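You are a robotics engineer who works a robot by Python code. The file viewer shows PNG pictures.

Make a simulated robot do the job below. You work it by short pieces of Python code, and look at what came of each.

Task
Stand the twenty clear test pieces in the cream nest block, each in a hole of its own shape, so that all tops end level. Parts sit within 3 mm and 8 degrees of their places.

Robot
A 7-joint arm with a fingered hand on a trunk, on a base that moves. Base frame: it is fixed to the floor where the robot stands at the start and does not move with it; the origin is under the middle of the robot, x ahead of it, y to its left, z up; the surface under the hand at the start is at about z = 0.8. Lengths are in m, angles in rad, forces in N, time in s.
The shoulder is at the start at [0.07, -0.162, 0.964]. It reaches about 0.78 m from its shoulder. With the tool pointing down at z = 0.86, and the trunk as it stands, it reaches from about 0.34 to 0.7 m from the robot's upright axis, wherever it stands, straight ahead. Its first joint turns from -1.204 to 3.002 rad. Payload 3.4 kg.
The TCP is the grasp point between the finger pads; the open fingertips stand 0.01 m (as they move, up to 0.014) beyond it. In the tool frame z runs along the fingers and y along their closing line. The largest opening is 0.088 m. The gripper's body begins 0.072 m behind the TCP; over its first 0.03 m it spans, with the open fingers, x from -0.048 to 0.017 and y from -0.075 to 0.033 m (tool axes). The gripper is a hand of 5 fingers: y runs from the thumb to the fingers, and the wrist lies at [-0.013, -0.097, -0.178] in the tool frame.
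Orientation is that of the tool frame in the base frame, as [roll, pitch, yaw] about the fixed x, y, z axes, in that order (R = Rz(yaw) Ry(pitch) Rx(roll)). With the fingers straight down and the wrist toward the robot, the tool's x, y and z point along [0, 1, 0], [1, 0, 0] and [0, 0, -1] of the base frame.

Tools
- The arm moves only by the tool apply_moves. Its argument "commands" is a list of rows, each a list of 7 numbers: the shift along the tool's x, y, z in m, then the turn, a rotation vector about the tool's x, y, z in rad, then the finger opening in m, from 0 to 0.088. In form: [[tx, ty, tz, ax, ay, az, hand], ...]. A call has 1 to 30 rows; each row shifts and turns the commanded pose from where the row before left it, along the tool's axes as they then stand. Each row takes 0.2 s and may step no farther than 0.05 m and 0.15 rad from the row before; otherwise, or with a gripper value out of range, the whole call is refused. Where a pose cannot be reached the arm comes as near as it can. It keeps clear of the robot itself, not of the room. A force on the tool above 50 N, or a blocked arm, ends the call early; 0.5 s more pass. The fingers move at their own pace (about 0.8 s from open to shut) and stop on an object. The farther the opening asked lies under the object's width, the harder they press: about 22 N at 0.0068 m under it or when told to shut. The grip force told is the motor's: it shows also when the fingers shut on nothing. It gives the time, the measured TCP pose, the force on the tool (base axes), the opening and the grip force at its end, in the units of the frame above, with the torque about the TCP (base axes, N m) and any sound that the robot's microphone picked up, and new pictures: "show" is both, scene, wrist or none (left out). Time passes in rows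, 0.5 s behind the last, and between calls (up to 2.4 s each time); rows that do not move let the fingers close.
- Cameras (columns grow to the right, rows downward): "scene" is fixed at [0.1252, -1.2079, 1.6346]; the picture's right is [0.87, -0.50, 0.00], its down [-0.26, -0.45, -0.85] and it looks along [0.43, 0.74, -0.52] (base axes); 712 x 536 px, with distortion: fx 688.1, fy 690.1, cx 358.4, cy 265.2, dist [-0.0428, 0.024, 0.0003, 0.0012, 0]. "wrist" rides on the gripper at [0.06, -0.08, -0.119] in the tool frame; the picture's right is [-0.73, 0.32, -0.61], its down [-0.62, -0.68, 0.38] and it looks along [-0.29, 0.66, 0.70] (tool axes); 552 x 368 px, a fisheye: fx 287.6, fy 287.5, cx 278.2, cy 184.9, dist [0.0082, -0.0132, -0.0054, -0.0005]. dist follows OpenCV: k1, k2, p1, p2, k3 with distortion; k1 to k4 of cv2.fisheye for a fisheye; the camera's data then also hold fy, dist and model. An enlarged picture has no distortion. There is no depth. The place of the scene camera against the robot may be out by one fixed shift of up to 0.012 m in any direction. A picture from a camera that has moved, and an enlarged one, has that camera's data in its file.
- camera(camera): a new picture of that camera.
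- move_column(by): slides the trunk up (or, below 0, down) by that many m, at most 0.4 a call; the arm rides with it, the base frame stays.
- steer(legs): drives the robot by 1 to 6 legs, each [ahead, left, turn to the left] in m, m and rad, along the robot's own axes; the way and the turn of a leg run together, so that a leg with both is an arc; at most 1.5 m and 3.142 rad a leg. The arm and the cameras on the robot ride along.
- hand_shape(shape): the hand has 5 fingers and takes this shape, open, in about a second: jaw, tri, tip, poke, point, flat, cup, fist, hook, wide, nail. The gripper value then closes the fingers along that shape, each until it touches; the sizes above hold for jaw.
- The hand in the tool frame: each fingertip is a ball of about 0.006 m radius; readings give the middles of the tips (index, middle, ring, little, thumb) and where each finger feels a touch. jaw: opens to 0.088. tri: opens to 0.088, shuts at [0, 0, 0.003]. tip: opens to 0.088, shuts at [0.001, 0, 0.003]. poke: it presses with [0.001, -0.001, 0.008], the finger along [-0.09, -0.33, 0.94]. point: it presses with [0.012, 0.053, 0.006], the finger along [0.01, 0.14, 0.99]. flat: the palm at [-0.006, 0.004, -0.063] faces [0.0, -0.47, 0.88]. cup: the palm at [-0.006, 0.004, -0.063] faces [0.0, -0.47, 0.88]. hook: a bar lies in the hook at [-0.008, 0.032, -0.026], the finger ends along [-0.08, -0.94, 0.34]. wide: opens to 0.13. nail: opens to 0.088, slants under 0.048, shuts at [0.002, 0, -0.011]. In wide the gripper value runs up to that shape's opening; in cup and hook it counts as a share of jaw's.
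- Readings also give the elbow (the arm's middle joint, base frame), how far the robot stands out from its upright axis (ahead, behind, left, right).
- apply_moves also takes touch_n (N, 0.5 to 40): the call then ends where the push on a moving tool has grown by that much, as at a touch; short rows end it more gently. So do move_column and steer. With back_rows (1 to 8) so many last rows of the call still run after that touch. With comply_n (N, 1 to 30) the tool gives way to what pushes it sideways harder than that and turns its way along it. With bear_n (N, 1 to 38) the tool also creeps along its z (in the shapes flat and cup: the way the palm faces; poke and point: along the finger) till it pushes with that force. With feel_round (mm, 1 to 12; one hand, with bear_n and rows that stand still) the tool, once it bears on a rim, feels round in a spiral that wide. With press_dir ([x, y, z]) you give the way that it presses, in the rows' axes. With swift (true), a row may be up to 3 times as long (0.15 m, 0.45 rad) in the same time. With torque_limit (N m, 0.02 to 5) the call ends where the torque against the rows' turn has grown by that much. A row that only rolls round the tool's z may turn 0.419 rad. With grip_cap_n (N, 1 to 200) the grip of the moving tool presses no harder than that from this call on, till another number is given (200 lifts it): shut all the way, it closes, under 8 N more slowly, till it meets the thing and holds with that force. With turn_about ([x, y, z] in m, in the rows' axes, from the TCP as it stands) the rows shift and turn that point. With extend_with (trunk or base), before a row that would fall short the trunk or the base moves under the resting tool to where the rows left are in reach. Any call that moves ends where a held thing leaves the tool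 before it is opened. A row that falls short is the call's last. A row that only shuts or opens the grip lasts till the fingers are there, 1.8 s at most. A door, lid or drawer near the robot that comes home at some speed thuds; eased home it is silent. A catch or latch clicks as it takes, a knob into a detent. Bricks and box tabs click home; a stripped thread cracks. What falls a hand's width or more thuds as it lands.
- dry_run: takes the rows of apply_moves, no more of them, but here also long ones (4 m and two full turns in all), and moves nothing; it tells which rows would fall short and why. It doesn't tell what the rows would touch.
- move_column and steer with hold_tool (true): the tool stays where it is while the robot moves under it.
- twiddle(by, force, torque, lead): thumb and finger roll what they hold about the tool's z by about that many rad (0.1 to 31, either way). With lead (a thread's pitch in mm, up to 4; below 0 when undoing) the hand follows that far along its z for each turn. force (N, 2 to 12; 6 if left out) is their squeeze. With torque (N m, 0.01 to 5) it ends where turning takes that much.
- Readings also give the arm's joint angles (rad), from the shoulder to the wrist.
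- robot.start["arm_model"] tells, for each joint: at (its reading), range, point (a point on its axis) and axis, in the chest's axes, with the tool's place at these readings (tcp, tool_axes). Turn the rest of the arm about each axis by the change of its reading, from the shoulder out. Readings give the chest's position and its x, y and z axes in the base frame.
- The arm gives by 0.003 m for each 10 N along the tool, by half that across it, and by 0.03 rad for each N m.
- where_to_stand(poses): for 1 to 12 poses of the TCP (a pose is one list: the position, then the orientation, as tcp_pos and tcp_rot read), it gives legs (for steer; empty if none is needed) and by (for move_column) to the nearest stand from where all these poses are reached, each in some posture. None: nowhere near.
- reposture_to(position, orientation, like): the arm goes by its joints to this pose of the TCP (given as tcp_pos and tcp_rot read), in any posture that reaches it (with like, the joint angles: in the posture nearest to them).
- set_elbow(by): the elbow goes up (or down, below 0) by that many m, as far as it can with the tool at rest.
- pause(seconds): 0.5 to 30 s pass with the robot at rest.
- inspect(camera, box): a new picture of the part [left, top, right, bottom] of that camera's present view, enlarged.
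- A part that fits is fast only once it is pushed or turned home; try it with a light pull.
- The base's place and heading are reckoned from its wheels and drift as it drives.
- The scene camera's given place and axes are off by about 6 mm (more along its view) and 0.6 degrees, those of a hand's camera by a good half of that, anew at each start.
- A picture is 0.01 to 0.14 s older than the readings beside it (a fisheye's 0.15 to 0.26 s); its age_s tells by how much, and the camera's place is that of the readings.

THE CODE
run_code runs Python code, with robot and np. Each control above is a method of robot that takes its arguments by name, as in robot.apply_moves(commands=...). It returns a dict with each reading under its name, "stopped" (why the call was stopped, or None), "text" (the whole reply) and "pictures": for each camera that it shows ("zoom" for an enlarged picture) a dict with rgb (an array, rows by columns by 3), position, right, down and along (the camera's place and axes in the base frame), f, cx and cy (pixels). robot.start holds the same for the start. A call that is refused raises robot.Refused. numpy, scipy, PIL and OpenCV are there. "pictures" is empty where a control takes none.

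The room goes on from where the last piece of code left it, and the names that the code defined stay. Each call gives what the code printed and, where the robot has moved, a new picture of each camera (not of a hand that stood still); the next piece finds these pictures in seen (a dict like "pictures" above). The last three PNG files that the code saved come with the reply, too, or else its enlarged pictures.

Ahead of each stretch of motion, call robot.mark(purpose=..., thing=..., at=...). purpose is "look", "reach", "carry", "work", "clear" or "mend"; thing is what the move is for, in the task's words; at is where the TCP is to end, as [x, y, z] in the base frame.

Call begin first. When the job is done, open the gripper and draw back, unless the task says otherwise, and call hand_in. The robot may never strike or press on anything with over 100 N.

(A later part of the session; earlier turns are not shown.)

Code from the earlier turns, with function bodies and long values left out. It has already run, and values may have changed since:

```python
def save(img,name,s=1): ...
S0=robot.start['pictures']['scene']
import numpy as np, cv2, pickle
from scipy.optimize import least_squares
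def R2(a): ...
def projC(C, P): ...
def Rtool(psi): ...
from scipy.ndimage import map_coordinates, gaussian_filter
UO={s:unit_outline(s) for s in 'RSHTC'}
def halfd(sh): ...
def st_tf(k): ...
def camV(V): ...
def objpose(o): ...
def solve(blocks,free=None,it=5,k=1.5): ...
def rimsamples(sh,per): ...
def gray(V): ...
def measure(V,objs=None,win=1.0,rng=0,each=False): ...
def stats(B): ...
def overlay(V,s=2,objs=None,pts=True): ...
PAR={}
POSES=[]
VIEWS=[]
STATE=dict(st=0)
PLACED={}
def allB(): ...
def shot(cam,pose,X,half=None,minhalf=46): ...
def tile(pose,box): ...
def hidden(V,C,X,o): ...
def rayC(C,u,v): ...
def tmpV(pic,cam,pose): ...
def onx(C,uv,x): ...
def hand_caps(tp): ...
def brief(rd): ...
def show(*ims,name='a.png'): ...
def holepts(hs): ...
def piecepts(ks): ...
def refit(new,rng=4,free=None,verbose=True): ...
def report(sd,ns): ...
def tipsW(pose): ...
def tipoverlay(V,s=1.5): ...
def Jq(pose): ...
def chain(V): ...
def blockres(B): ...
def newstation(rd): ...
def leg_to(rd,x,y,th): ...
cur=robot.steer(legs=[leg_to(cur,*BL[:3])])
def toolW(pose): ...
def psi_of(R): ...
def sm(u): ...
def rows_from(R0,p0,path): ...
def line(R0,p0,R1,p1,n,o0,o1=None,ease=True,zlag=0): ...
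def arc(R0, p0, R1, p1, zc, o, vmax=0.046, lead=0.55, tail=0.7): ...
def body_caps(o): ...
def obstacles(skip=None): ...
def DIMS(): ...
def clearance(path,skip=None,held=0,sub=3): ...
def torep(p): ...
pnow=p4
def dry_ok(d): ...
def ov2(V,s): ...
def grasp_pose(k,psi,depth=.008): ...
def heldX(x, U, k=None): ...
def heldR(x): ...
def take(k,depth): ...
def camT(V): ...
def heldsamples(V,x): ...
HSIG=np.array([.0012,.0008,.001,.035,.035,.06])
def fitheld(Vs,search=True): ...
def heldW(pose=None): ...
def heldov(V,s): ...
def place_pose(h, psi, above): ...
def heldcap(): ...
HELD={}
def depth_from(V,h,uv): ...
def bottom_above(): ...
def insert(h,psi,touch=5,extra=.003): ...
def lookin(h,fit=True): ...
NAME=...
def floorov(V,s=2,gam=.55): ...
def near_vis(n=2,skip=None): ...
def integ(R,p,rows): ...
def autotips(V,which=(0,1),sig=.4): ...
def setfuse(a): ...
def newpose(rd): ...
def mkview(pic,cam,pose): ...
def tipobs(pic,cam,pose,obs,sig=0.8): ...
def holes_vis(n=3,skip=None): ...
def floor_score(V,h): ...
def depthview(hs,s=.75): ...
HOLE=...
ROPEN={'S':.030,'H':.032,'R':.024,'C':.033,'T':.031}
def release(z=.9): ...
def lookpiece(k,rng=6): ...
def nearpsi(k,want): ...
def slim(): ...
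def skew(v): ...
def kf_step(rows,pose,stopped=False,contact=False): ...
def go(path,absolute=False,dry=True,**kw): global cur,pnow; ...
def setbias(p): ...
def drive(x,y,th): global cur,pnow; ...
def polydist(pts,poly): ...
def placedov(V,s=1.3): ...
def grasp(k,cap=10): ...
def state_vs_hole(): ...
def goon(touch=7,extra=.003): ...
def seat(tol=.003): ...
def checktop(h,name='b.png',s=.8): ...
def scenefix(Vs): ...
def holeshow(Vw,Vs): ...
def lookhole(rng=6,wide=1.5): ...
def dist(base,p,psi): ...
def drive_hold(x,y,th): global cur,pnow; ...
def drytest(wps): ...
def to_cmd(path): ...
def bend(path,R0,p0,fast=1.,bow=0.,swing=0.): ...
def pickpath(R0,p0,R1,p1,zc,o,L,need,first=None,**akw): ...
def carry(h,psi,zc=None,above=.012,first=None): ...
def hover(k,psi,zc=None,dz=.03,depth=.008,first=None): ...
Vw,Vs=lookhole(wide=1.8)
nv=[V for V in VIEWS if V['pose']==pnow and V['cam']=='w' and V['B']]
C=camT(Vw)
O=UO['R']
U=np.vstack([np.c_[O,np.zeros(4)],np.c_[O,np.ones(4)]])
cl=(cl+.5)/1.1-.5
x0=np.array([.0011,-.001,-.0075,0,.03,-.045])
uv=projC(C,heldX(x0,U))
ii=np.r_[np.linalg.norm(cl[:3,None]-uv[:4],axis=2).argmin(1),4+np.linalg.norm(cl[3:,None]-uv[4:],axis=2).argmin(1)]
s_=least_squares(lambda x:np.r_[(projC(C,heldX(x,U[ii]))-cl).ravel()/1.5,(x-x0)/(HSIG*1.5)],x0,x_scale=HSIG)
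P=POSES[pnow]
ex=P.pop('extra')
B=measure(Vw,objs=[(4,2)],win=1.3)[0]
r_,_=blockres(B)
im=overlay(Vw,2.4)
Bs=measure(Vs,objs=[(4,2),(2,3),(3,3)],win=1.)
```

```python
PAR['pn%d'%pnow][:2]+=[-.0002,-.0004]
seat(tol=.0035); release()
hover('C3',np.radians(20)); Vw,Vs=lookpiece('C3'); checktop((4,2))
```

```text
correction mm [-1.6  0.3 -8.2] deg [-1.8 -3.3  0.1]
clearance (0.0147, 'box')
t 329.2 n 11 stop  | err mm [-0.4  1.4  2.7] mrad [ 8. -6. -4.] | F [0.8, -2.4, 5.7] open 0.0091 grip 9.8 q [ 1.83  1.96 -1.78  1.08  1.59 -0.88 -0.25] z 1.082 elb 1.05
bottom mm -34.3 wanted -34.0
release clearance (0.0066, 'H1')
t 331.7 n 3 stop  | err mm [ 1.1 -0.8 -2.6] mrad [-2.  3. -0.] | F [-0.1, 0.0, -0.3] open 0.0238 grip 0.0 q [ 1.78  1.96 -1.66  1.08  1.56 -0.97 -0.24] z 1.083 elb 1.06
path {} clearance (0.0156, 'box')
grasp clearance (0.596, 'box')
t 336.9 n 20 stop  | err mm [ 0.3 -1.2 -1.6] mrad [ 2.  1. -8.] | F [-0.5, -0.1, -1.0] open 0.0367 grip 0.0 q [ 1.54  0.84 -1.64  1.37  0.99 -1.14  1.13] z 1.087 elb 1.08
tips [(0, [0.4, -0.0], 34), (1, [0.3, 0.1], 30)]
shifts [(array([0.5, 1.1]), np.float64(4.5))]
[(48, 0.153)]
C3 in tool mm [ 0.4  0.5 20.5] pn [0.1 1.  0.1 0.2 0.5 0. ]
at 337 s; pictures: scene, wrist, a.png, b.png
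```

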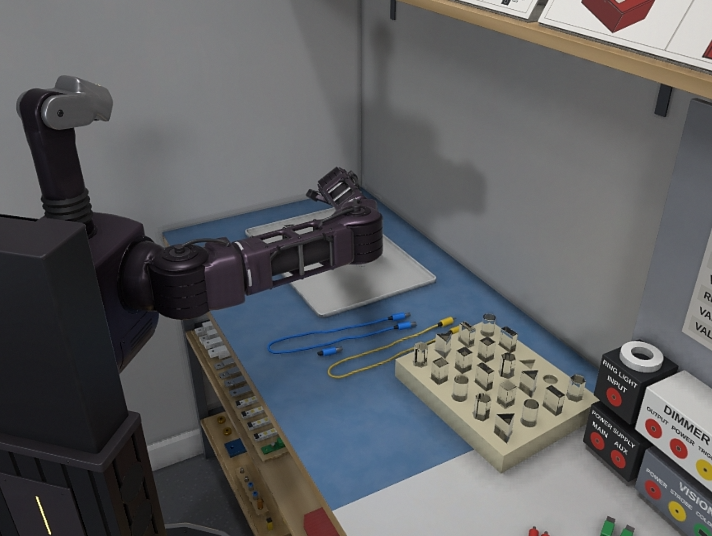

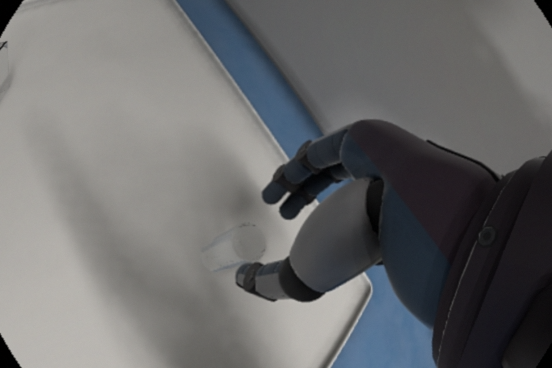

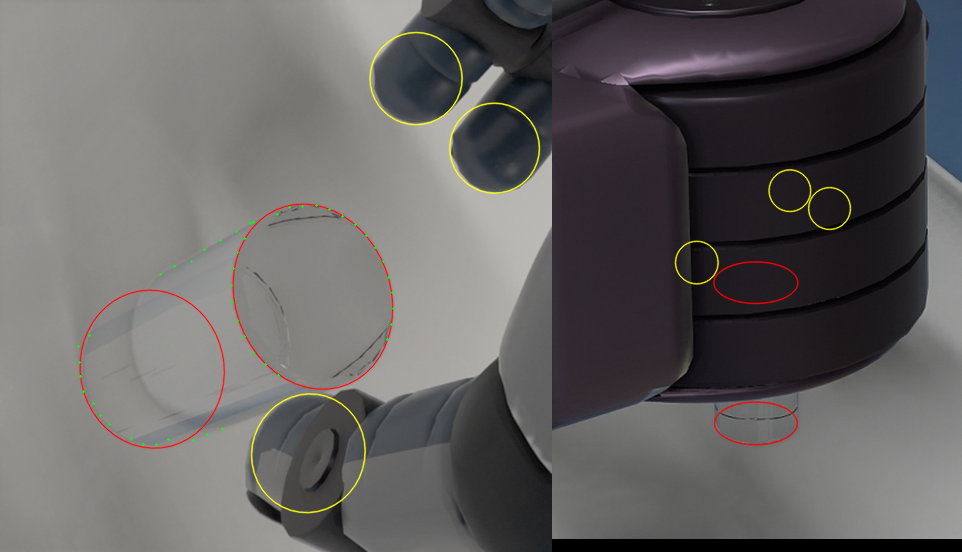

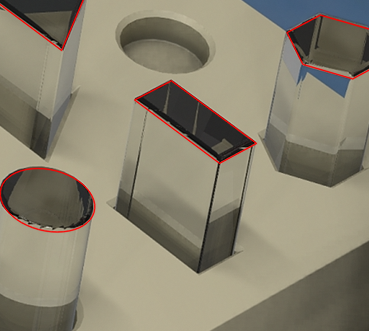

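```python
Vg=grasp('C3'); carry(HOLE['C3'],np.radians(-20)); Vw,Vs=lookhole()
```

```text
t 339.3 n 6 stop  | err mm [ 0.5 -1.1  1.4] mrad [ 3.  3. -0.] | F [0.2, -0.3, 0.0] open 0.0185 grip 9.9 q [ 1.48  0.83 -1.64  1.35  0.95 -1.09  1.14] z 1.087 elb 1.06
tips [[0.0085, 0.0145, 0.0031], [-0.0081, 0.0128, 0.0034], [0.0008, -0.0158, 0.0019]] [[0.006, 0.0114, 0.0032], [-0.0057, 0.0105, 0.0034], None, None, [0.0013, -0.0125, 0.0022]]
held xy,top mm [ 2.  -1.1 -7.1] tilt,yaw deg [-0.5 -1.3  0. ] fit [(63, 0.08)]
path {} clearance (0.0114, 'C1')
psi -20.0
t 344.6 n 21 stop  | err mm [-1.   0.1 -1. ] mrad [ 5.  1. -4.] | F [-0.2, -1.3, -0.5] open 0.0173 grip 10.3 q [ 1.53  1.76 -1.58  1.1   1.28 -0.96  0.59] z 1.082 elb 1.08
shifts [(array([-0.5,  0.2]), np.float64(6.5)), (array([-0.2,  0.1]), np.float64(6.2))]
[(14, 0.011), (21, 0.011)]
held xy,top mm [ 2.3  0.3 -7.4] tilt,yaw deg [ 1.2 -1.4  0. ] fit [(64, 0.06)]
scene shift [-0.8 -0.8] q 3.0 t [-1.2 -0.  -0. ] res 0.2
bottom mm [-1.2  0.7 13.3] top mm [0.2 0.1]
at 345 s; pictures: scene, wrist, a.png
```

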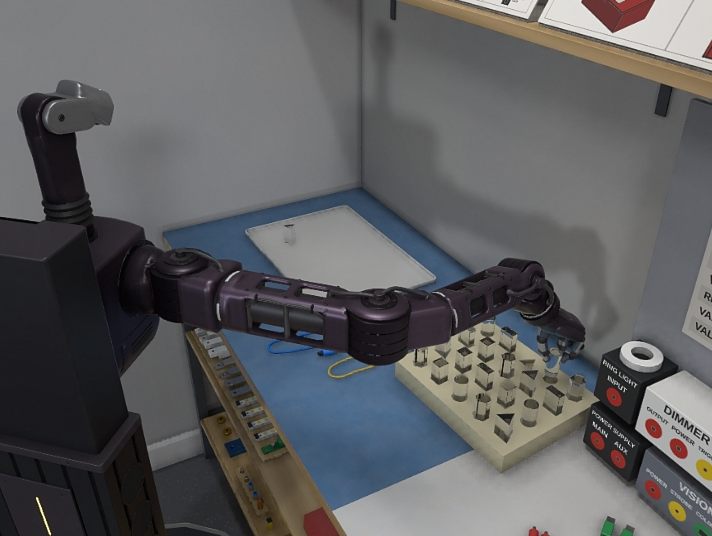

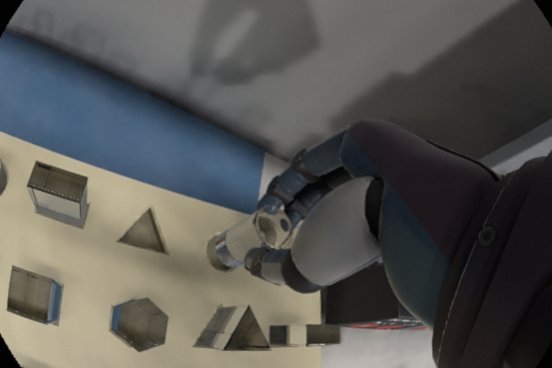

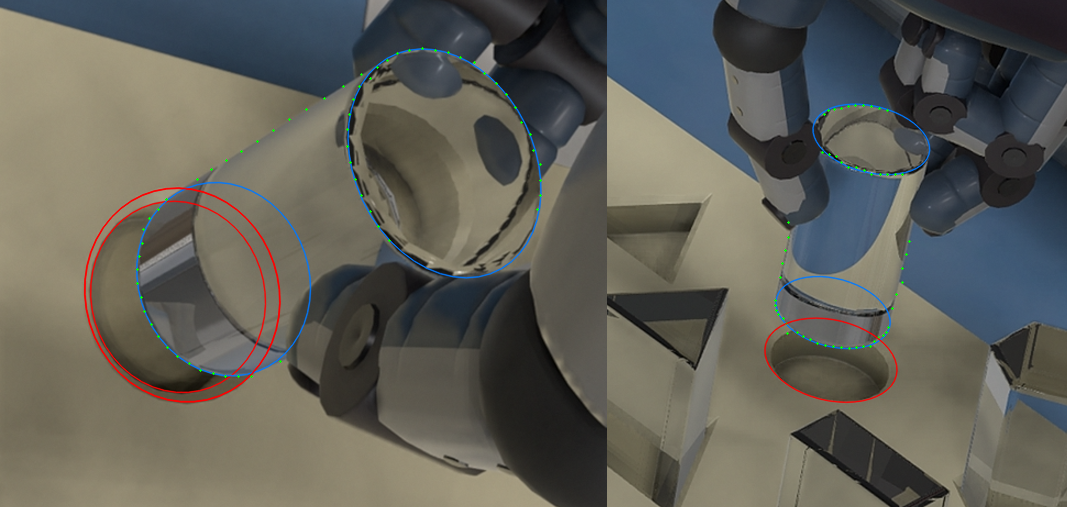

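```python
seat(tol=.0035); release()
hover('T2',nearpsi('T2',14)); Vw,Vs=lookpiece('T2'); checktop((3,3))
```

```text
correction mm [ 0.  -0.2 -9.2] deg [-0.7 -1.7  0.2]
clearance (0.012, 'H1')
t 346.2 n 6 stop  | err mm [0.  0.7 2.4] mrad [-4. -3.  4.] | F [-0.9, -0.6, 5.9] open 0.0169 grip 10.2 q [ 1.49  1.77 -1.66  1.13  1.28 -0.84  0.66] z 1.082 elb 1.08
bottom mm -10.6 wanted -10.0
release clearance (0.0095, 'T1')
t 348.8 n 3 stop  | err mm [ 1.6 -0.6 -3.3] mrad [-1.  4.  1.] | F [0.3, -0.3, -0.8] open 0.0341 grip 0.0 q [ 1.51  1.78 -1.56  1.14  1.25 -0.94  0.62] z 1.081 elb 1.09
path {} clearance (0.0142, 'T2')
grasp clearance (0.8125, 'box')
t 354.6 n 24 stop  | err mm [ 0.1  0.7 -1.5] mrad [2. 1. 1.] | F [-0.1, -0.1, 0.4] open 0.0363 grip 0.1 q [ 1.64  0.14 -1.92  0.78  1.23 -1.16  1.33] z 1.082 elb 1.09
tips [(0, [-0.5, -0.7], 34), (1, [-1.2, 0.4], 32)]
shifts [(array([ 0. , -0.2]), np.float64(7.9))]
[(41, 0.048)]
T2 in tool mm [-0.4 -0.9 20.2] pn [-0.1 -0.  -0.1  0.1  0.1  0. ]
at 355 s; pictures: scene, wrist, a.png, b.png
```

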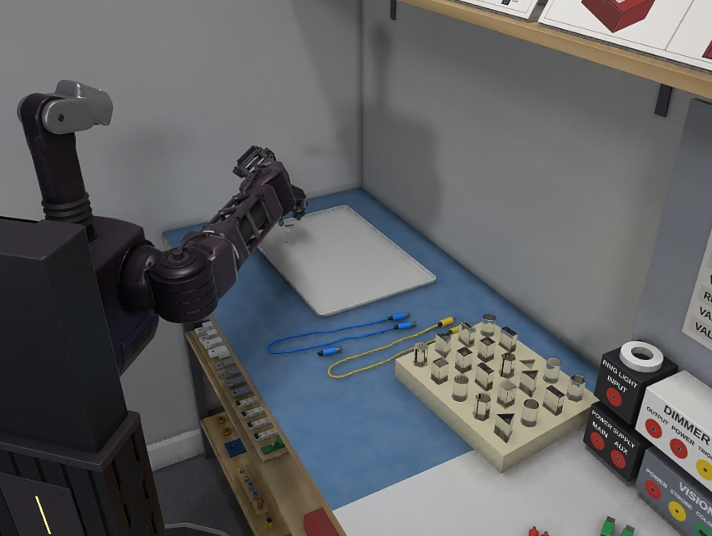

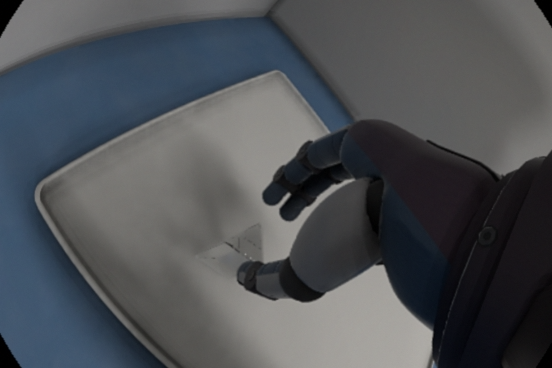

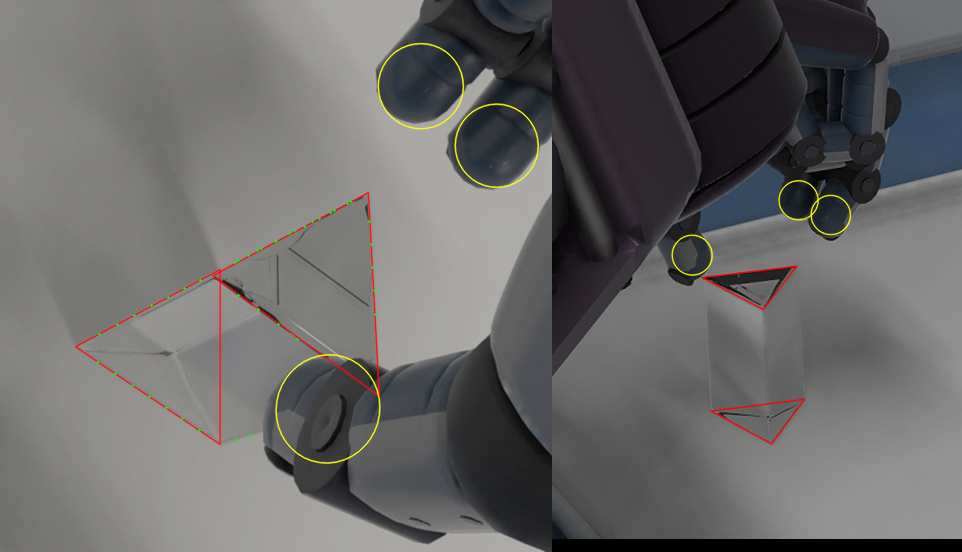

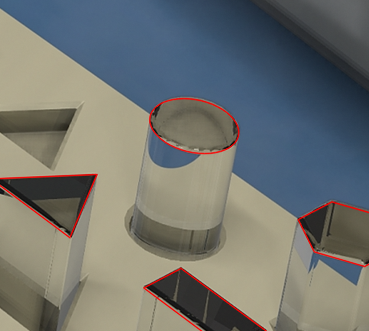

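```python
Vg=grasp('T2'); assert np.abs(np.degrees(HELD['x'][3:])).max()<10
carry(HOLE['T2'],np.radians(3),above=.014); print([cur['fingertips'][i] for i in (0,1,4)],cur.get('touch')); Vw,Vs=lookhole(rng=4,wide=2)
```

```text
t 357.7 n 9 stop  | err mm [-0.2 -0.5 -0. ] mrad [ 2.  1. -0.] | F [0.1, -0.2, -0.4] open 0.0107 grip 6.8 q [ 1.58  0.14 -1.93  0.76  1.19 -1.12  1.35] z 1.082 elb 1.08
tips [[0.0083, 0.013, 0.0024], [-0.0078, 0.007, 0.004], [0.001, -0.0145, 0.003]] [[0.0047, 0.0113, 0.0032], [-0.0037, 0.0063, 0.005], None, None, [0.0006, -0.0105, 0.0028]]
held xy,top mm [ 2.1 -1.6 -9.5] tilt,yaw deg [2.6 2.4 0.9] fit [(45, 0.15)]
path {} clearance (0.0115, 'R2')
psi 2.1
t 363.8 n 25 stop  | err mm [0.5 0.5 0.1] mrad [ 6.  0. -1.] | F [-0.3, 0.4, 0.7] open 0.0120 grip 7.1 q [ 2.27  1.84 -2.05  1.26  1.16 -1.04  0.22] z 1.083 elb 1.04
[[0.0081, 0.0116, 0.0029], [-0.0078, 0.007, 0.004], [-0.0001, -0.0136, 0.0017]] [[0.0046, 0.01, 0.0037], [-0.0038, 0.0058, 0.0041], None, None, [0.0002, -0.0093, 0.0013]]
shifts [(array([-0.5, -1.2]), np.float64(6.1))]
[(5, 0.006)]
held xy,top mm [ 1.3 -0.4 -8.8] tilt,yaw deg [ 2.5  4.2 -1.1] fit [(44, 0.11)]
scene shift [-0.8 -1.2] q 2.8 t [-1.8 -0.1 -0. ] res 0.24
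bottom mm [ 0.3  0.6 15.1] top mm [ 0.2 -1.1]
at 364 s; pictures: scene, wrist, a.png
```

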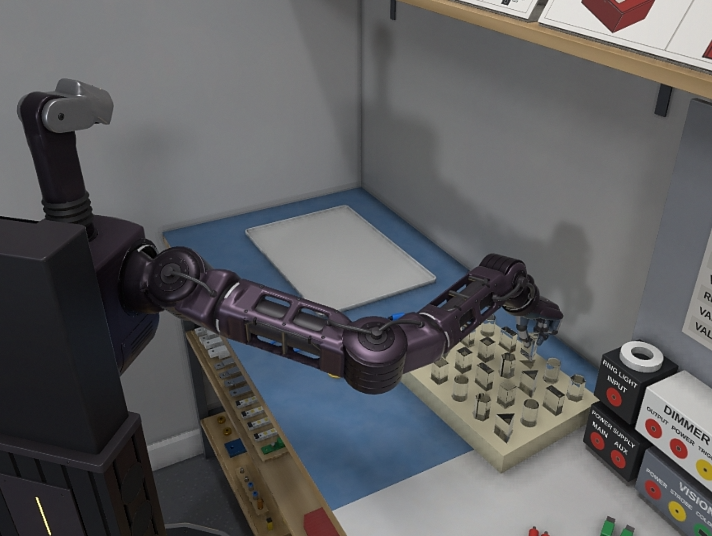

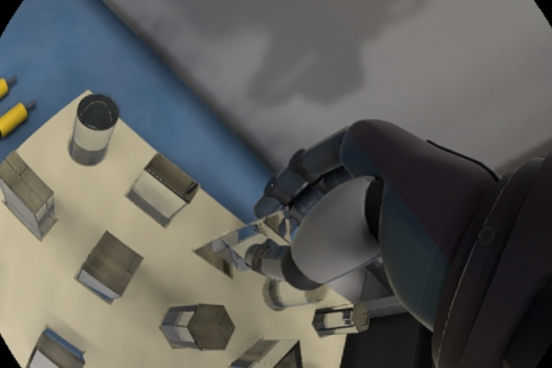

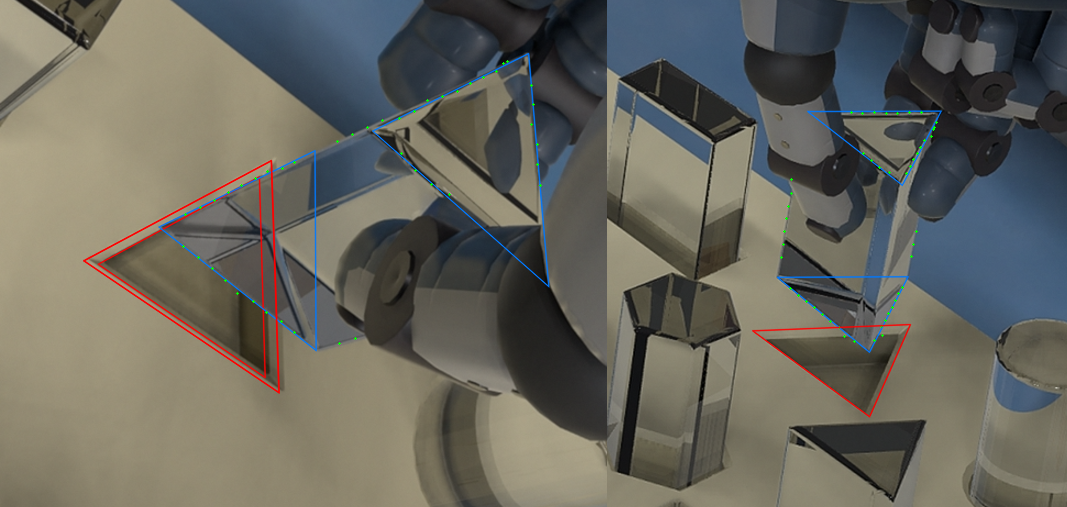

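```python
seat(tol=.0035)
k=HELD['k']; h=STATE['hole'][0]; R0,p0=toolW(pnow); o=ROPEN['T']; pm=np.r_[p0[:2],.905]
pe=np.array([.76,-.27,1.0]); Re=Rtool(np.radians(15))
tail=[(R,p,.088 if p[2]>.93 else o) for R,p,_ in arc(R0,pm,Re,pe,1.0,o,lead=.4,vmax=.04)]
path=[(R0,p0,o)]+line(R0,p0,R0,pm,2,o,ease=False)+tail
c=clearance(path); print(c,len(path)); assert c[0]>.003
PLACED[k]=h; HELD.clear()
robot.mark(purpose="clear",thing=NAME['T'],at=torep(pe)); go(path)
Vf=[mkview(robot.inspect(camera='scene',box=b)['pictures']['zoom'],'s',pnow) for b in ([400,305,520,400],[480,325,600,420],[445,365,565,460])]
for i,V in enumerate(Vf): save(placedov(V,1.6),'f%d.png'%i)
```

```text
correction mm [ -0.1   0.8 -11. ] deg [-2.1  0.1  2. ]
clearance (0.0191, 'H4')
t 365.9 n 6 stop stopped in row 6: the force on the tool changed by as much a | err mm [-0.   0.4  2.2] mrad [ 1. -0. -4.] | F [-0.5, -1.2, 1.4] open 0.0112 grip 10.3 q [ 2.24  1.84 -2.12  1.26  1.17 -0.96  0.22] z 1.083 elb 1.04
bottom mm -10.8 wanted -10.0
(0.0108, 'H4') 15
t 370.6 n 15 stop  | err mm [ 1.1 -1.1 -1.8] mrad [-4.  2.  1.] | F [0.6, 0.0, 0.5] open 0.0873 grip 0.0 q [ 0.98  1.65 -0.68  2.    1.24 -1.42  0.88] z 1.085 elb 1.11
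at 371 s; pictures: scene, wrist, f0.png, f1.png, f2.png
```

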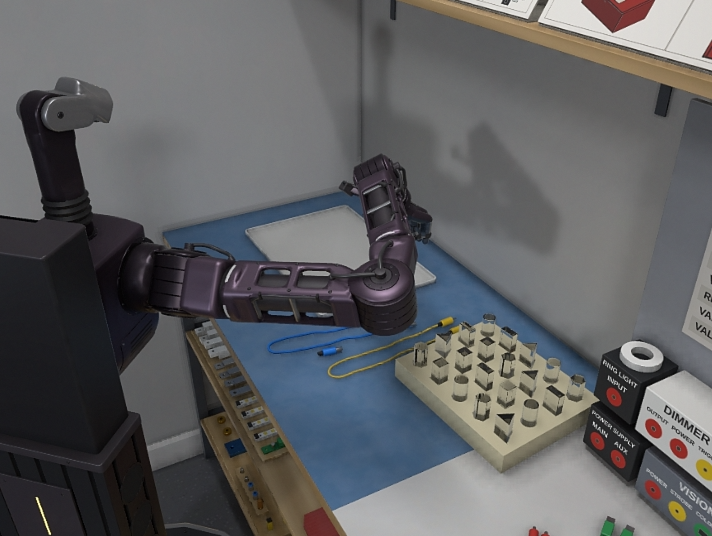

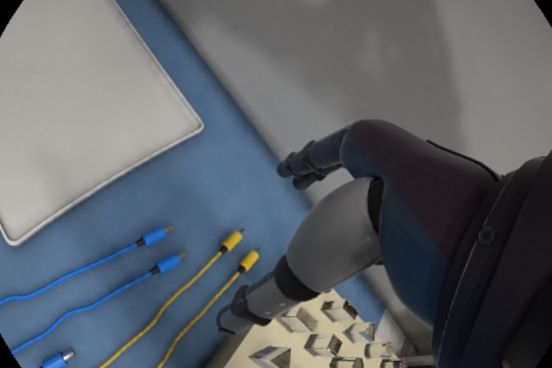

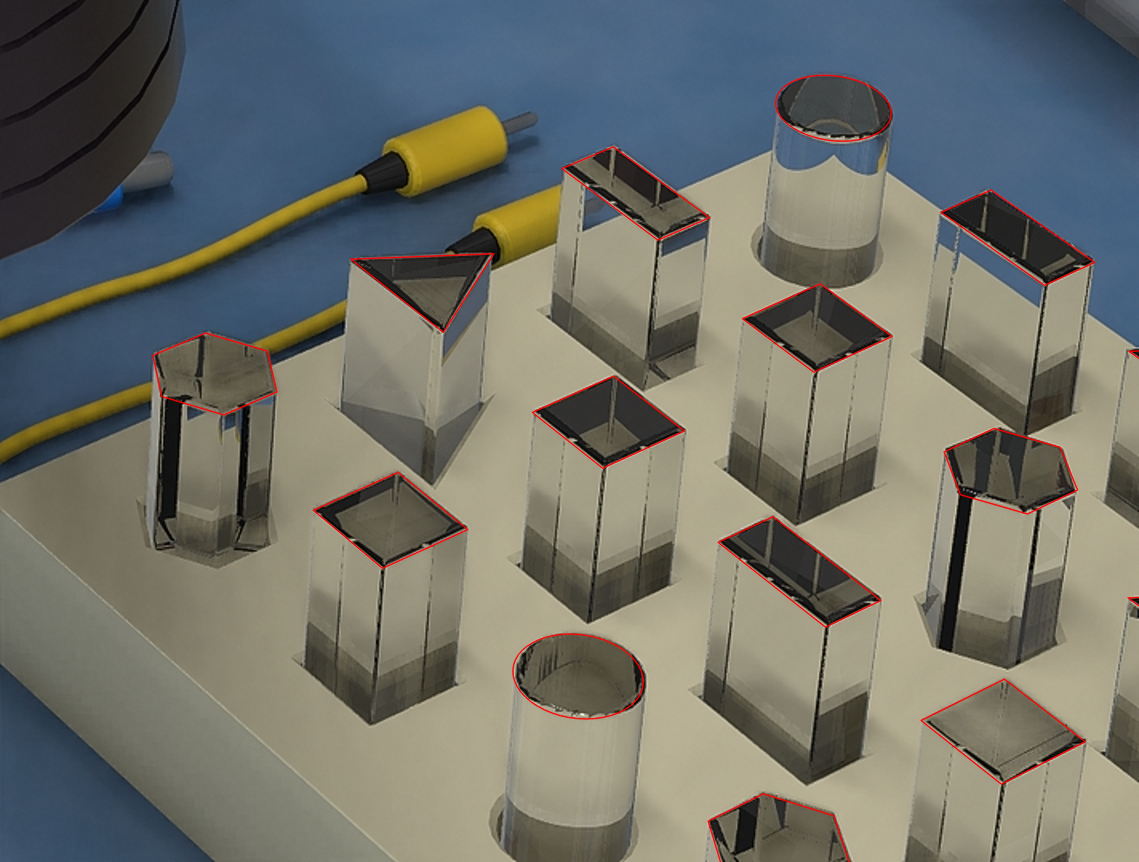

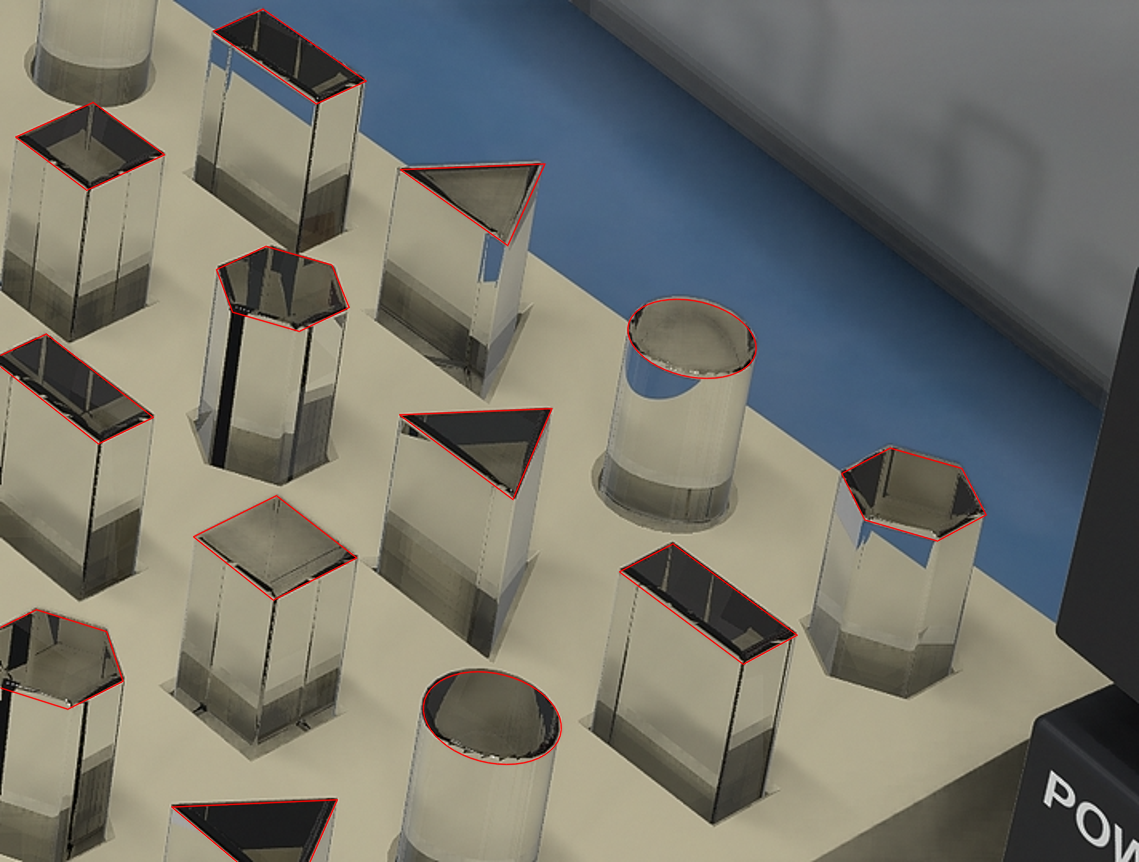

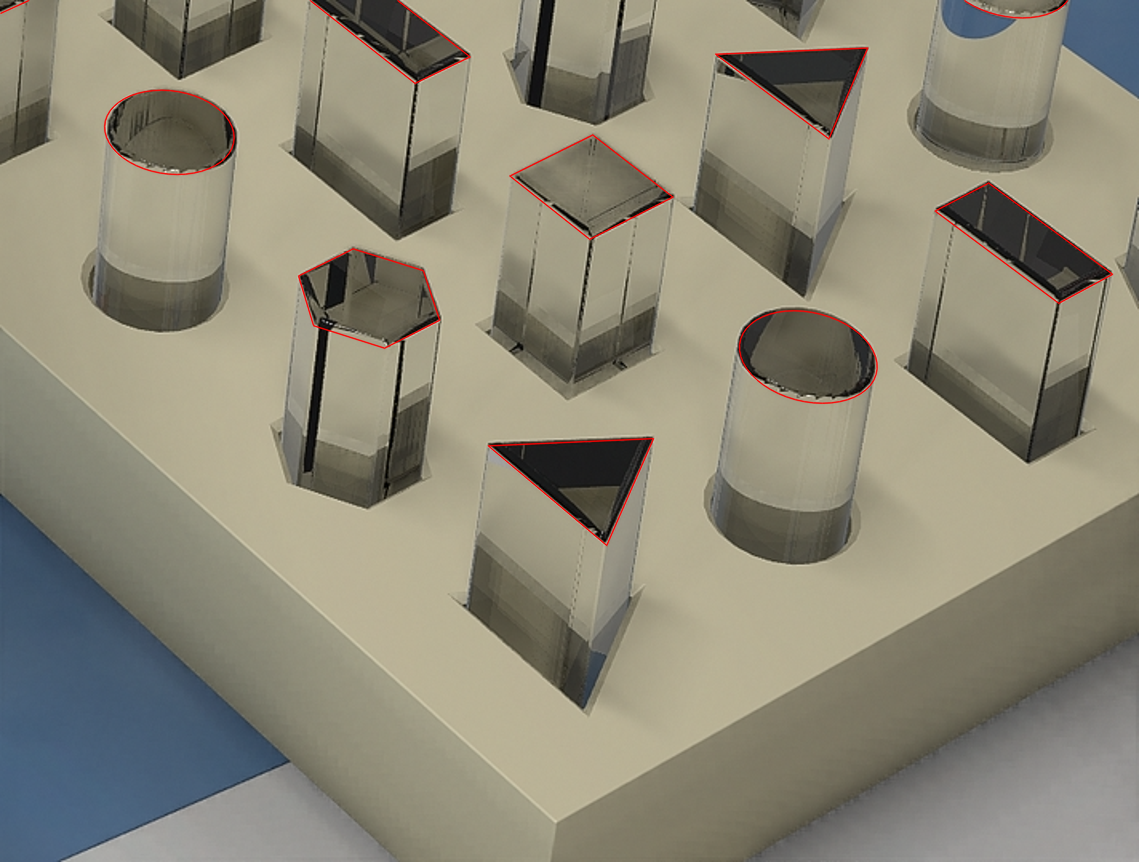

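```python
out={}
for k,h in PLACED.items():
    sh,xy,yaw,z,_=objpose(h); u,tg,nr=rimsamples(sh,9); best=None
    for V in Vf:
        C=camV(V); X=np.c_[xy+(u*halfd(sh))@R2(yaw).T,np.full(len(u),z+.037)]; uv=projC(C,X)
        if uv.min()<25 or uv[:,0].max()>687 or uv[:,1].max()>514: continue
        t=projC(C,X+1e-4*np.c_[tg@R2(yaw).T,np.zeros(len(u))])-uv; t/=np.linalg.norm(t,axis=1)[:,None]; n=np.c_[t[:,1],-t[:,0]]
        gy,gx=np.gradient(sum(gray(V))/3); ds=np.arange(-.006,.0061,.0001); sc=[]
        for d in ds:
            w=projC(C,X+[0,0,d]); sc.append(np.sqrt(np.abs(map_coordinates(gx,[w[:,1],w[:,0]],order=1)*n[:,0]+map_coordinates(gy,[w[:,1],w[:,0]],order=1)*n[:,1])).mean())
        out[k]=round(37+ds[np.argmax(sc)]*1e3,1); break
print(len(out),out,min(out.values()),max(out.values()))
now=robot.camera(camera='scene')['pictures']['scene']['rgb']
show(S0['rgb'][170:,180:],now[170:,180:])
```

```text
20 {'H3': np.float64(37.6), 'S2': np.float64(37.0), 'S1': np.float64(37.3), 'T3': np.float64(36.7), 'R1': np.float64(37.4), 'C1': np.float64(36.7), 'S4': np.float64(37.3), 'H4': np.float64(37.2), 'C4': np.float64(37.4), 'R3': np.float64(37.3), 'H2': np.float64(37.5), 'T1': np.float64(37.3), 'S3': np.float64(37.5), 'R2': np.float64(37.3), 'T4': np.float64(37.4), 'C2': np.float64(37.6), 'H1': np.float64(36.9), 'R4': np.float64(37.5), 'C3': np.float64(36.9), 'T2': np.float64(37.2)} 36.7 37.6
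at 371 s; pictures: a.png
```

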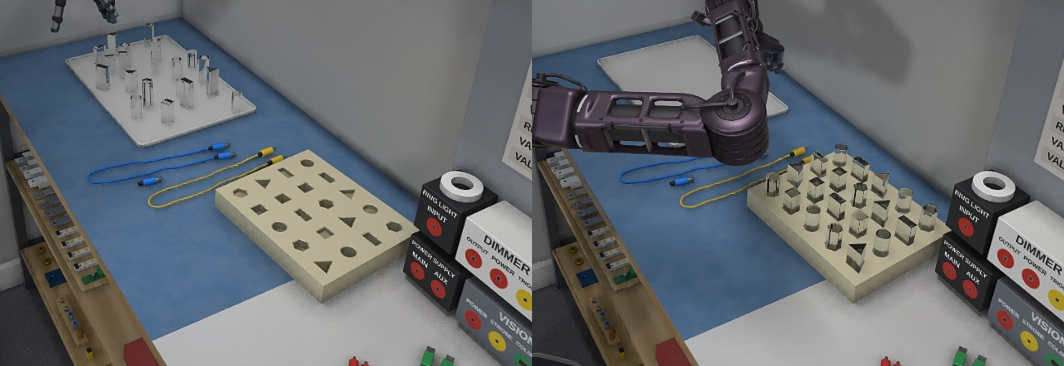

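Request:
hand_in()

```text
Handed in.
```

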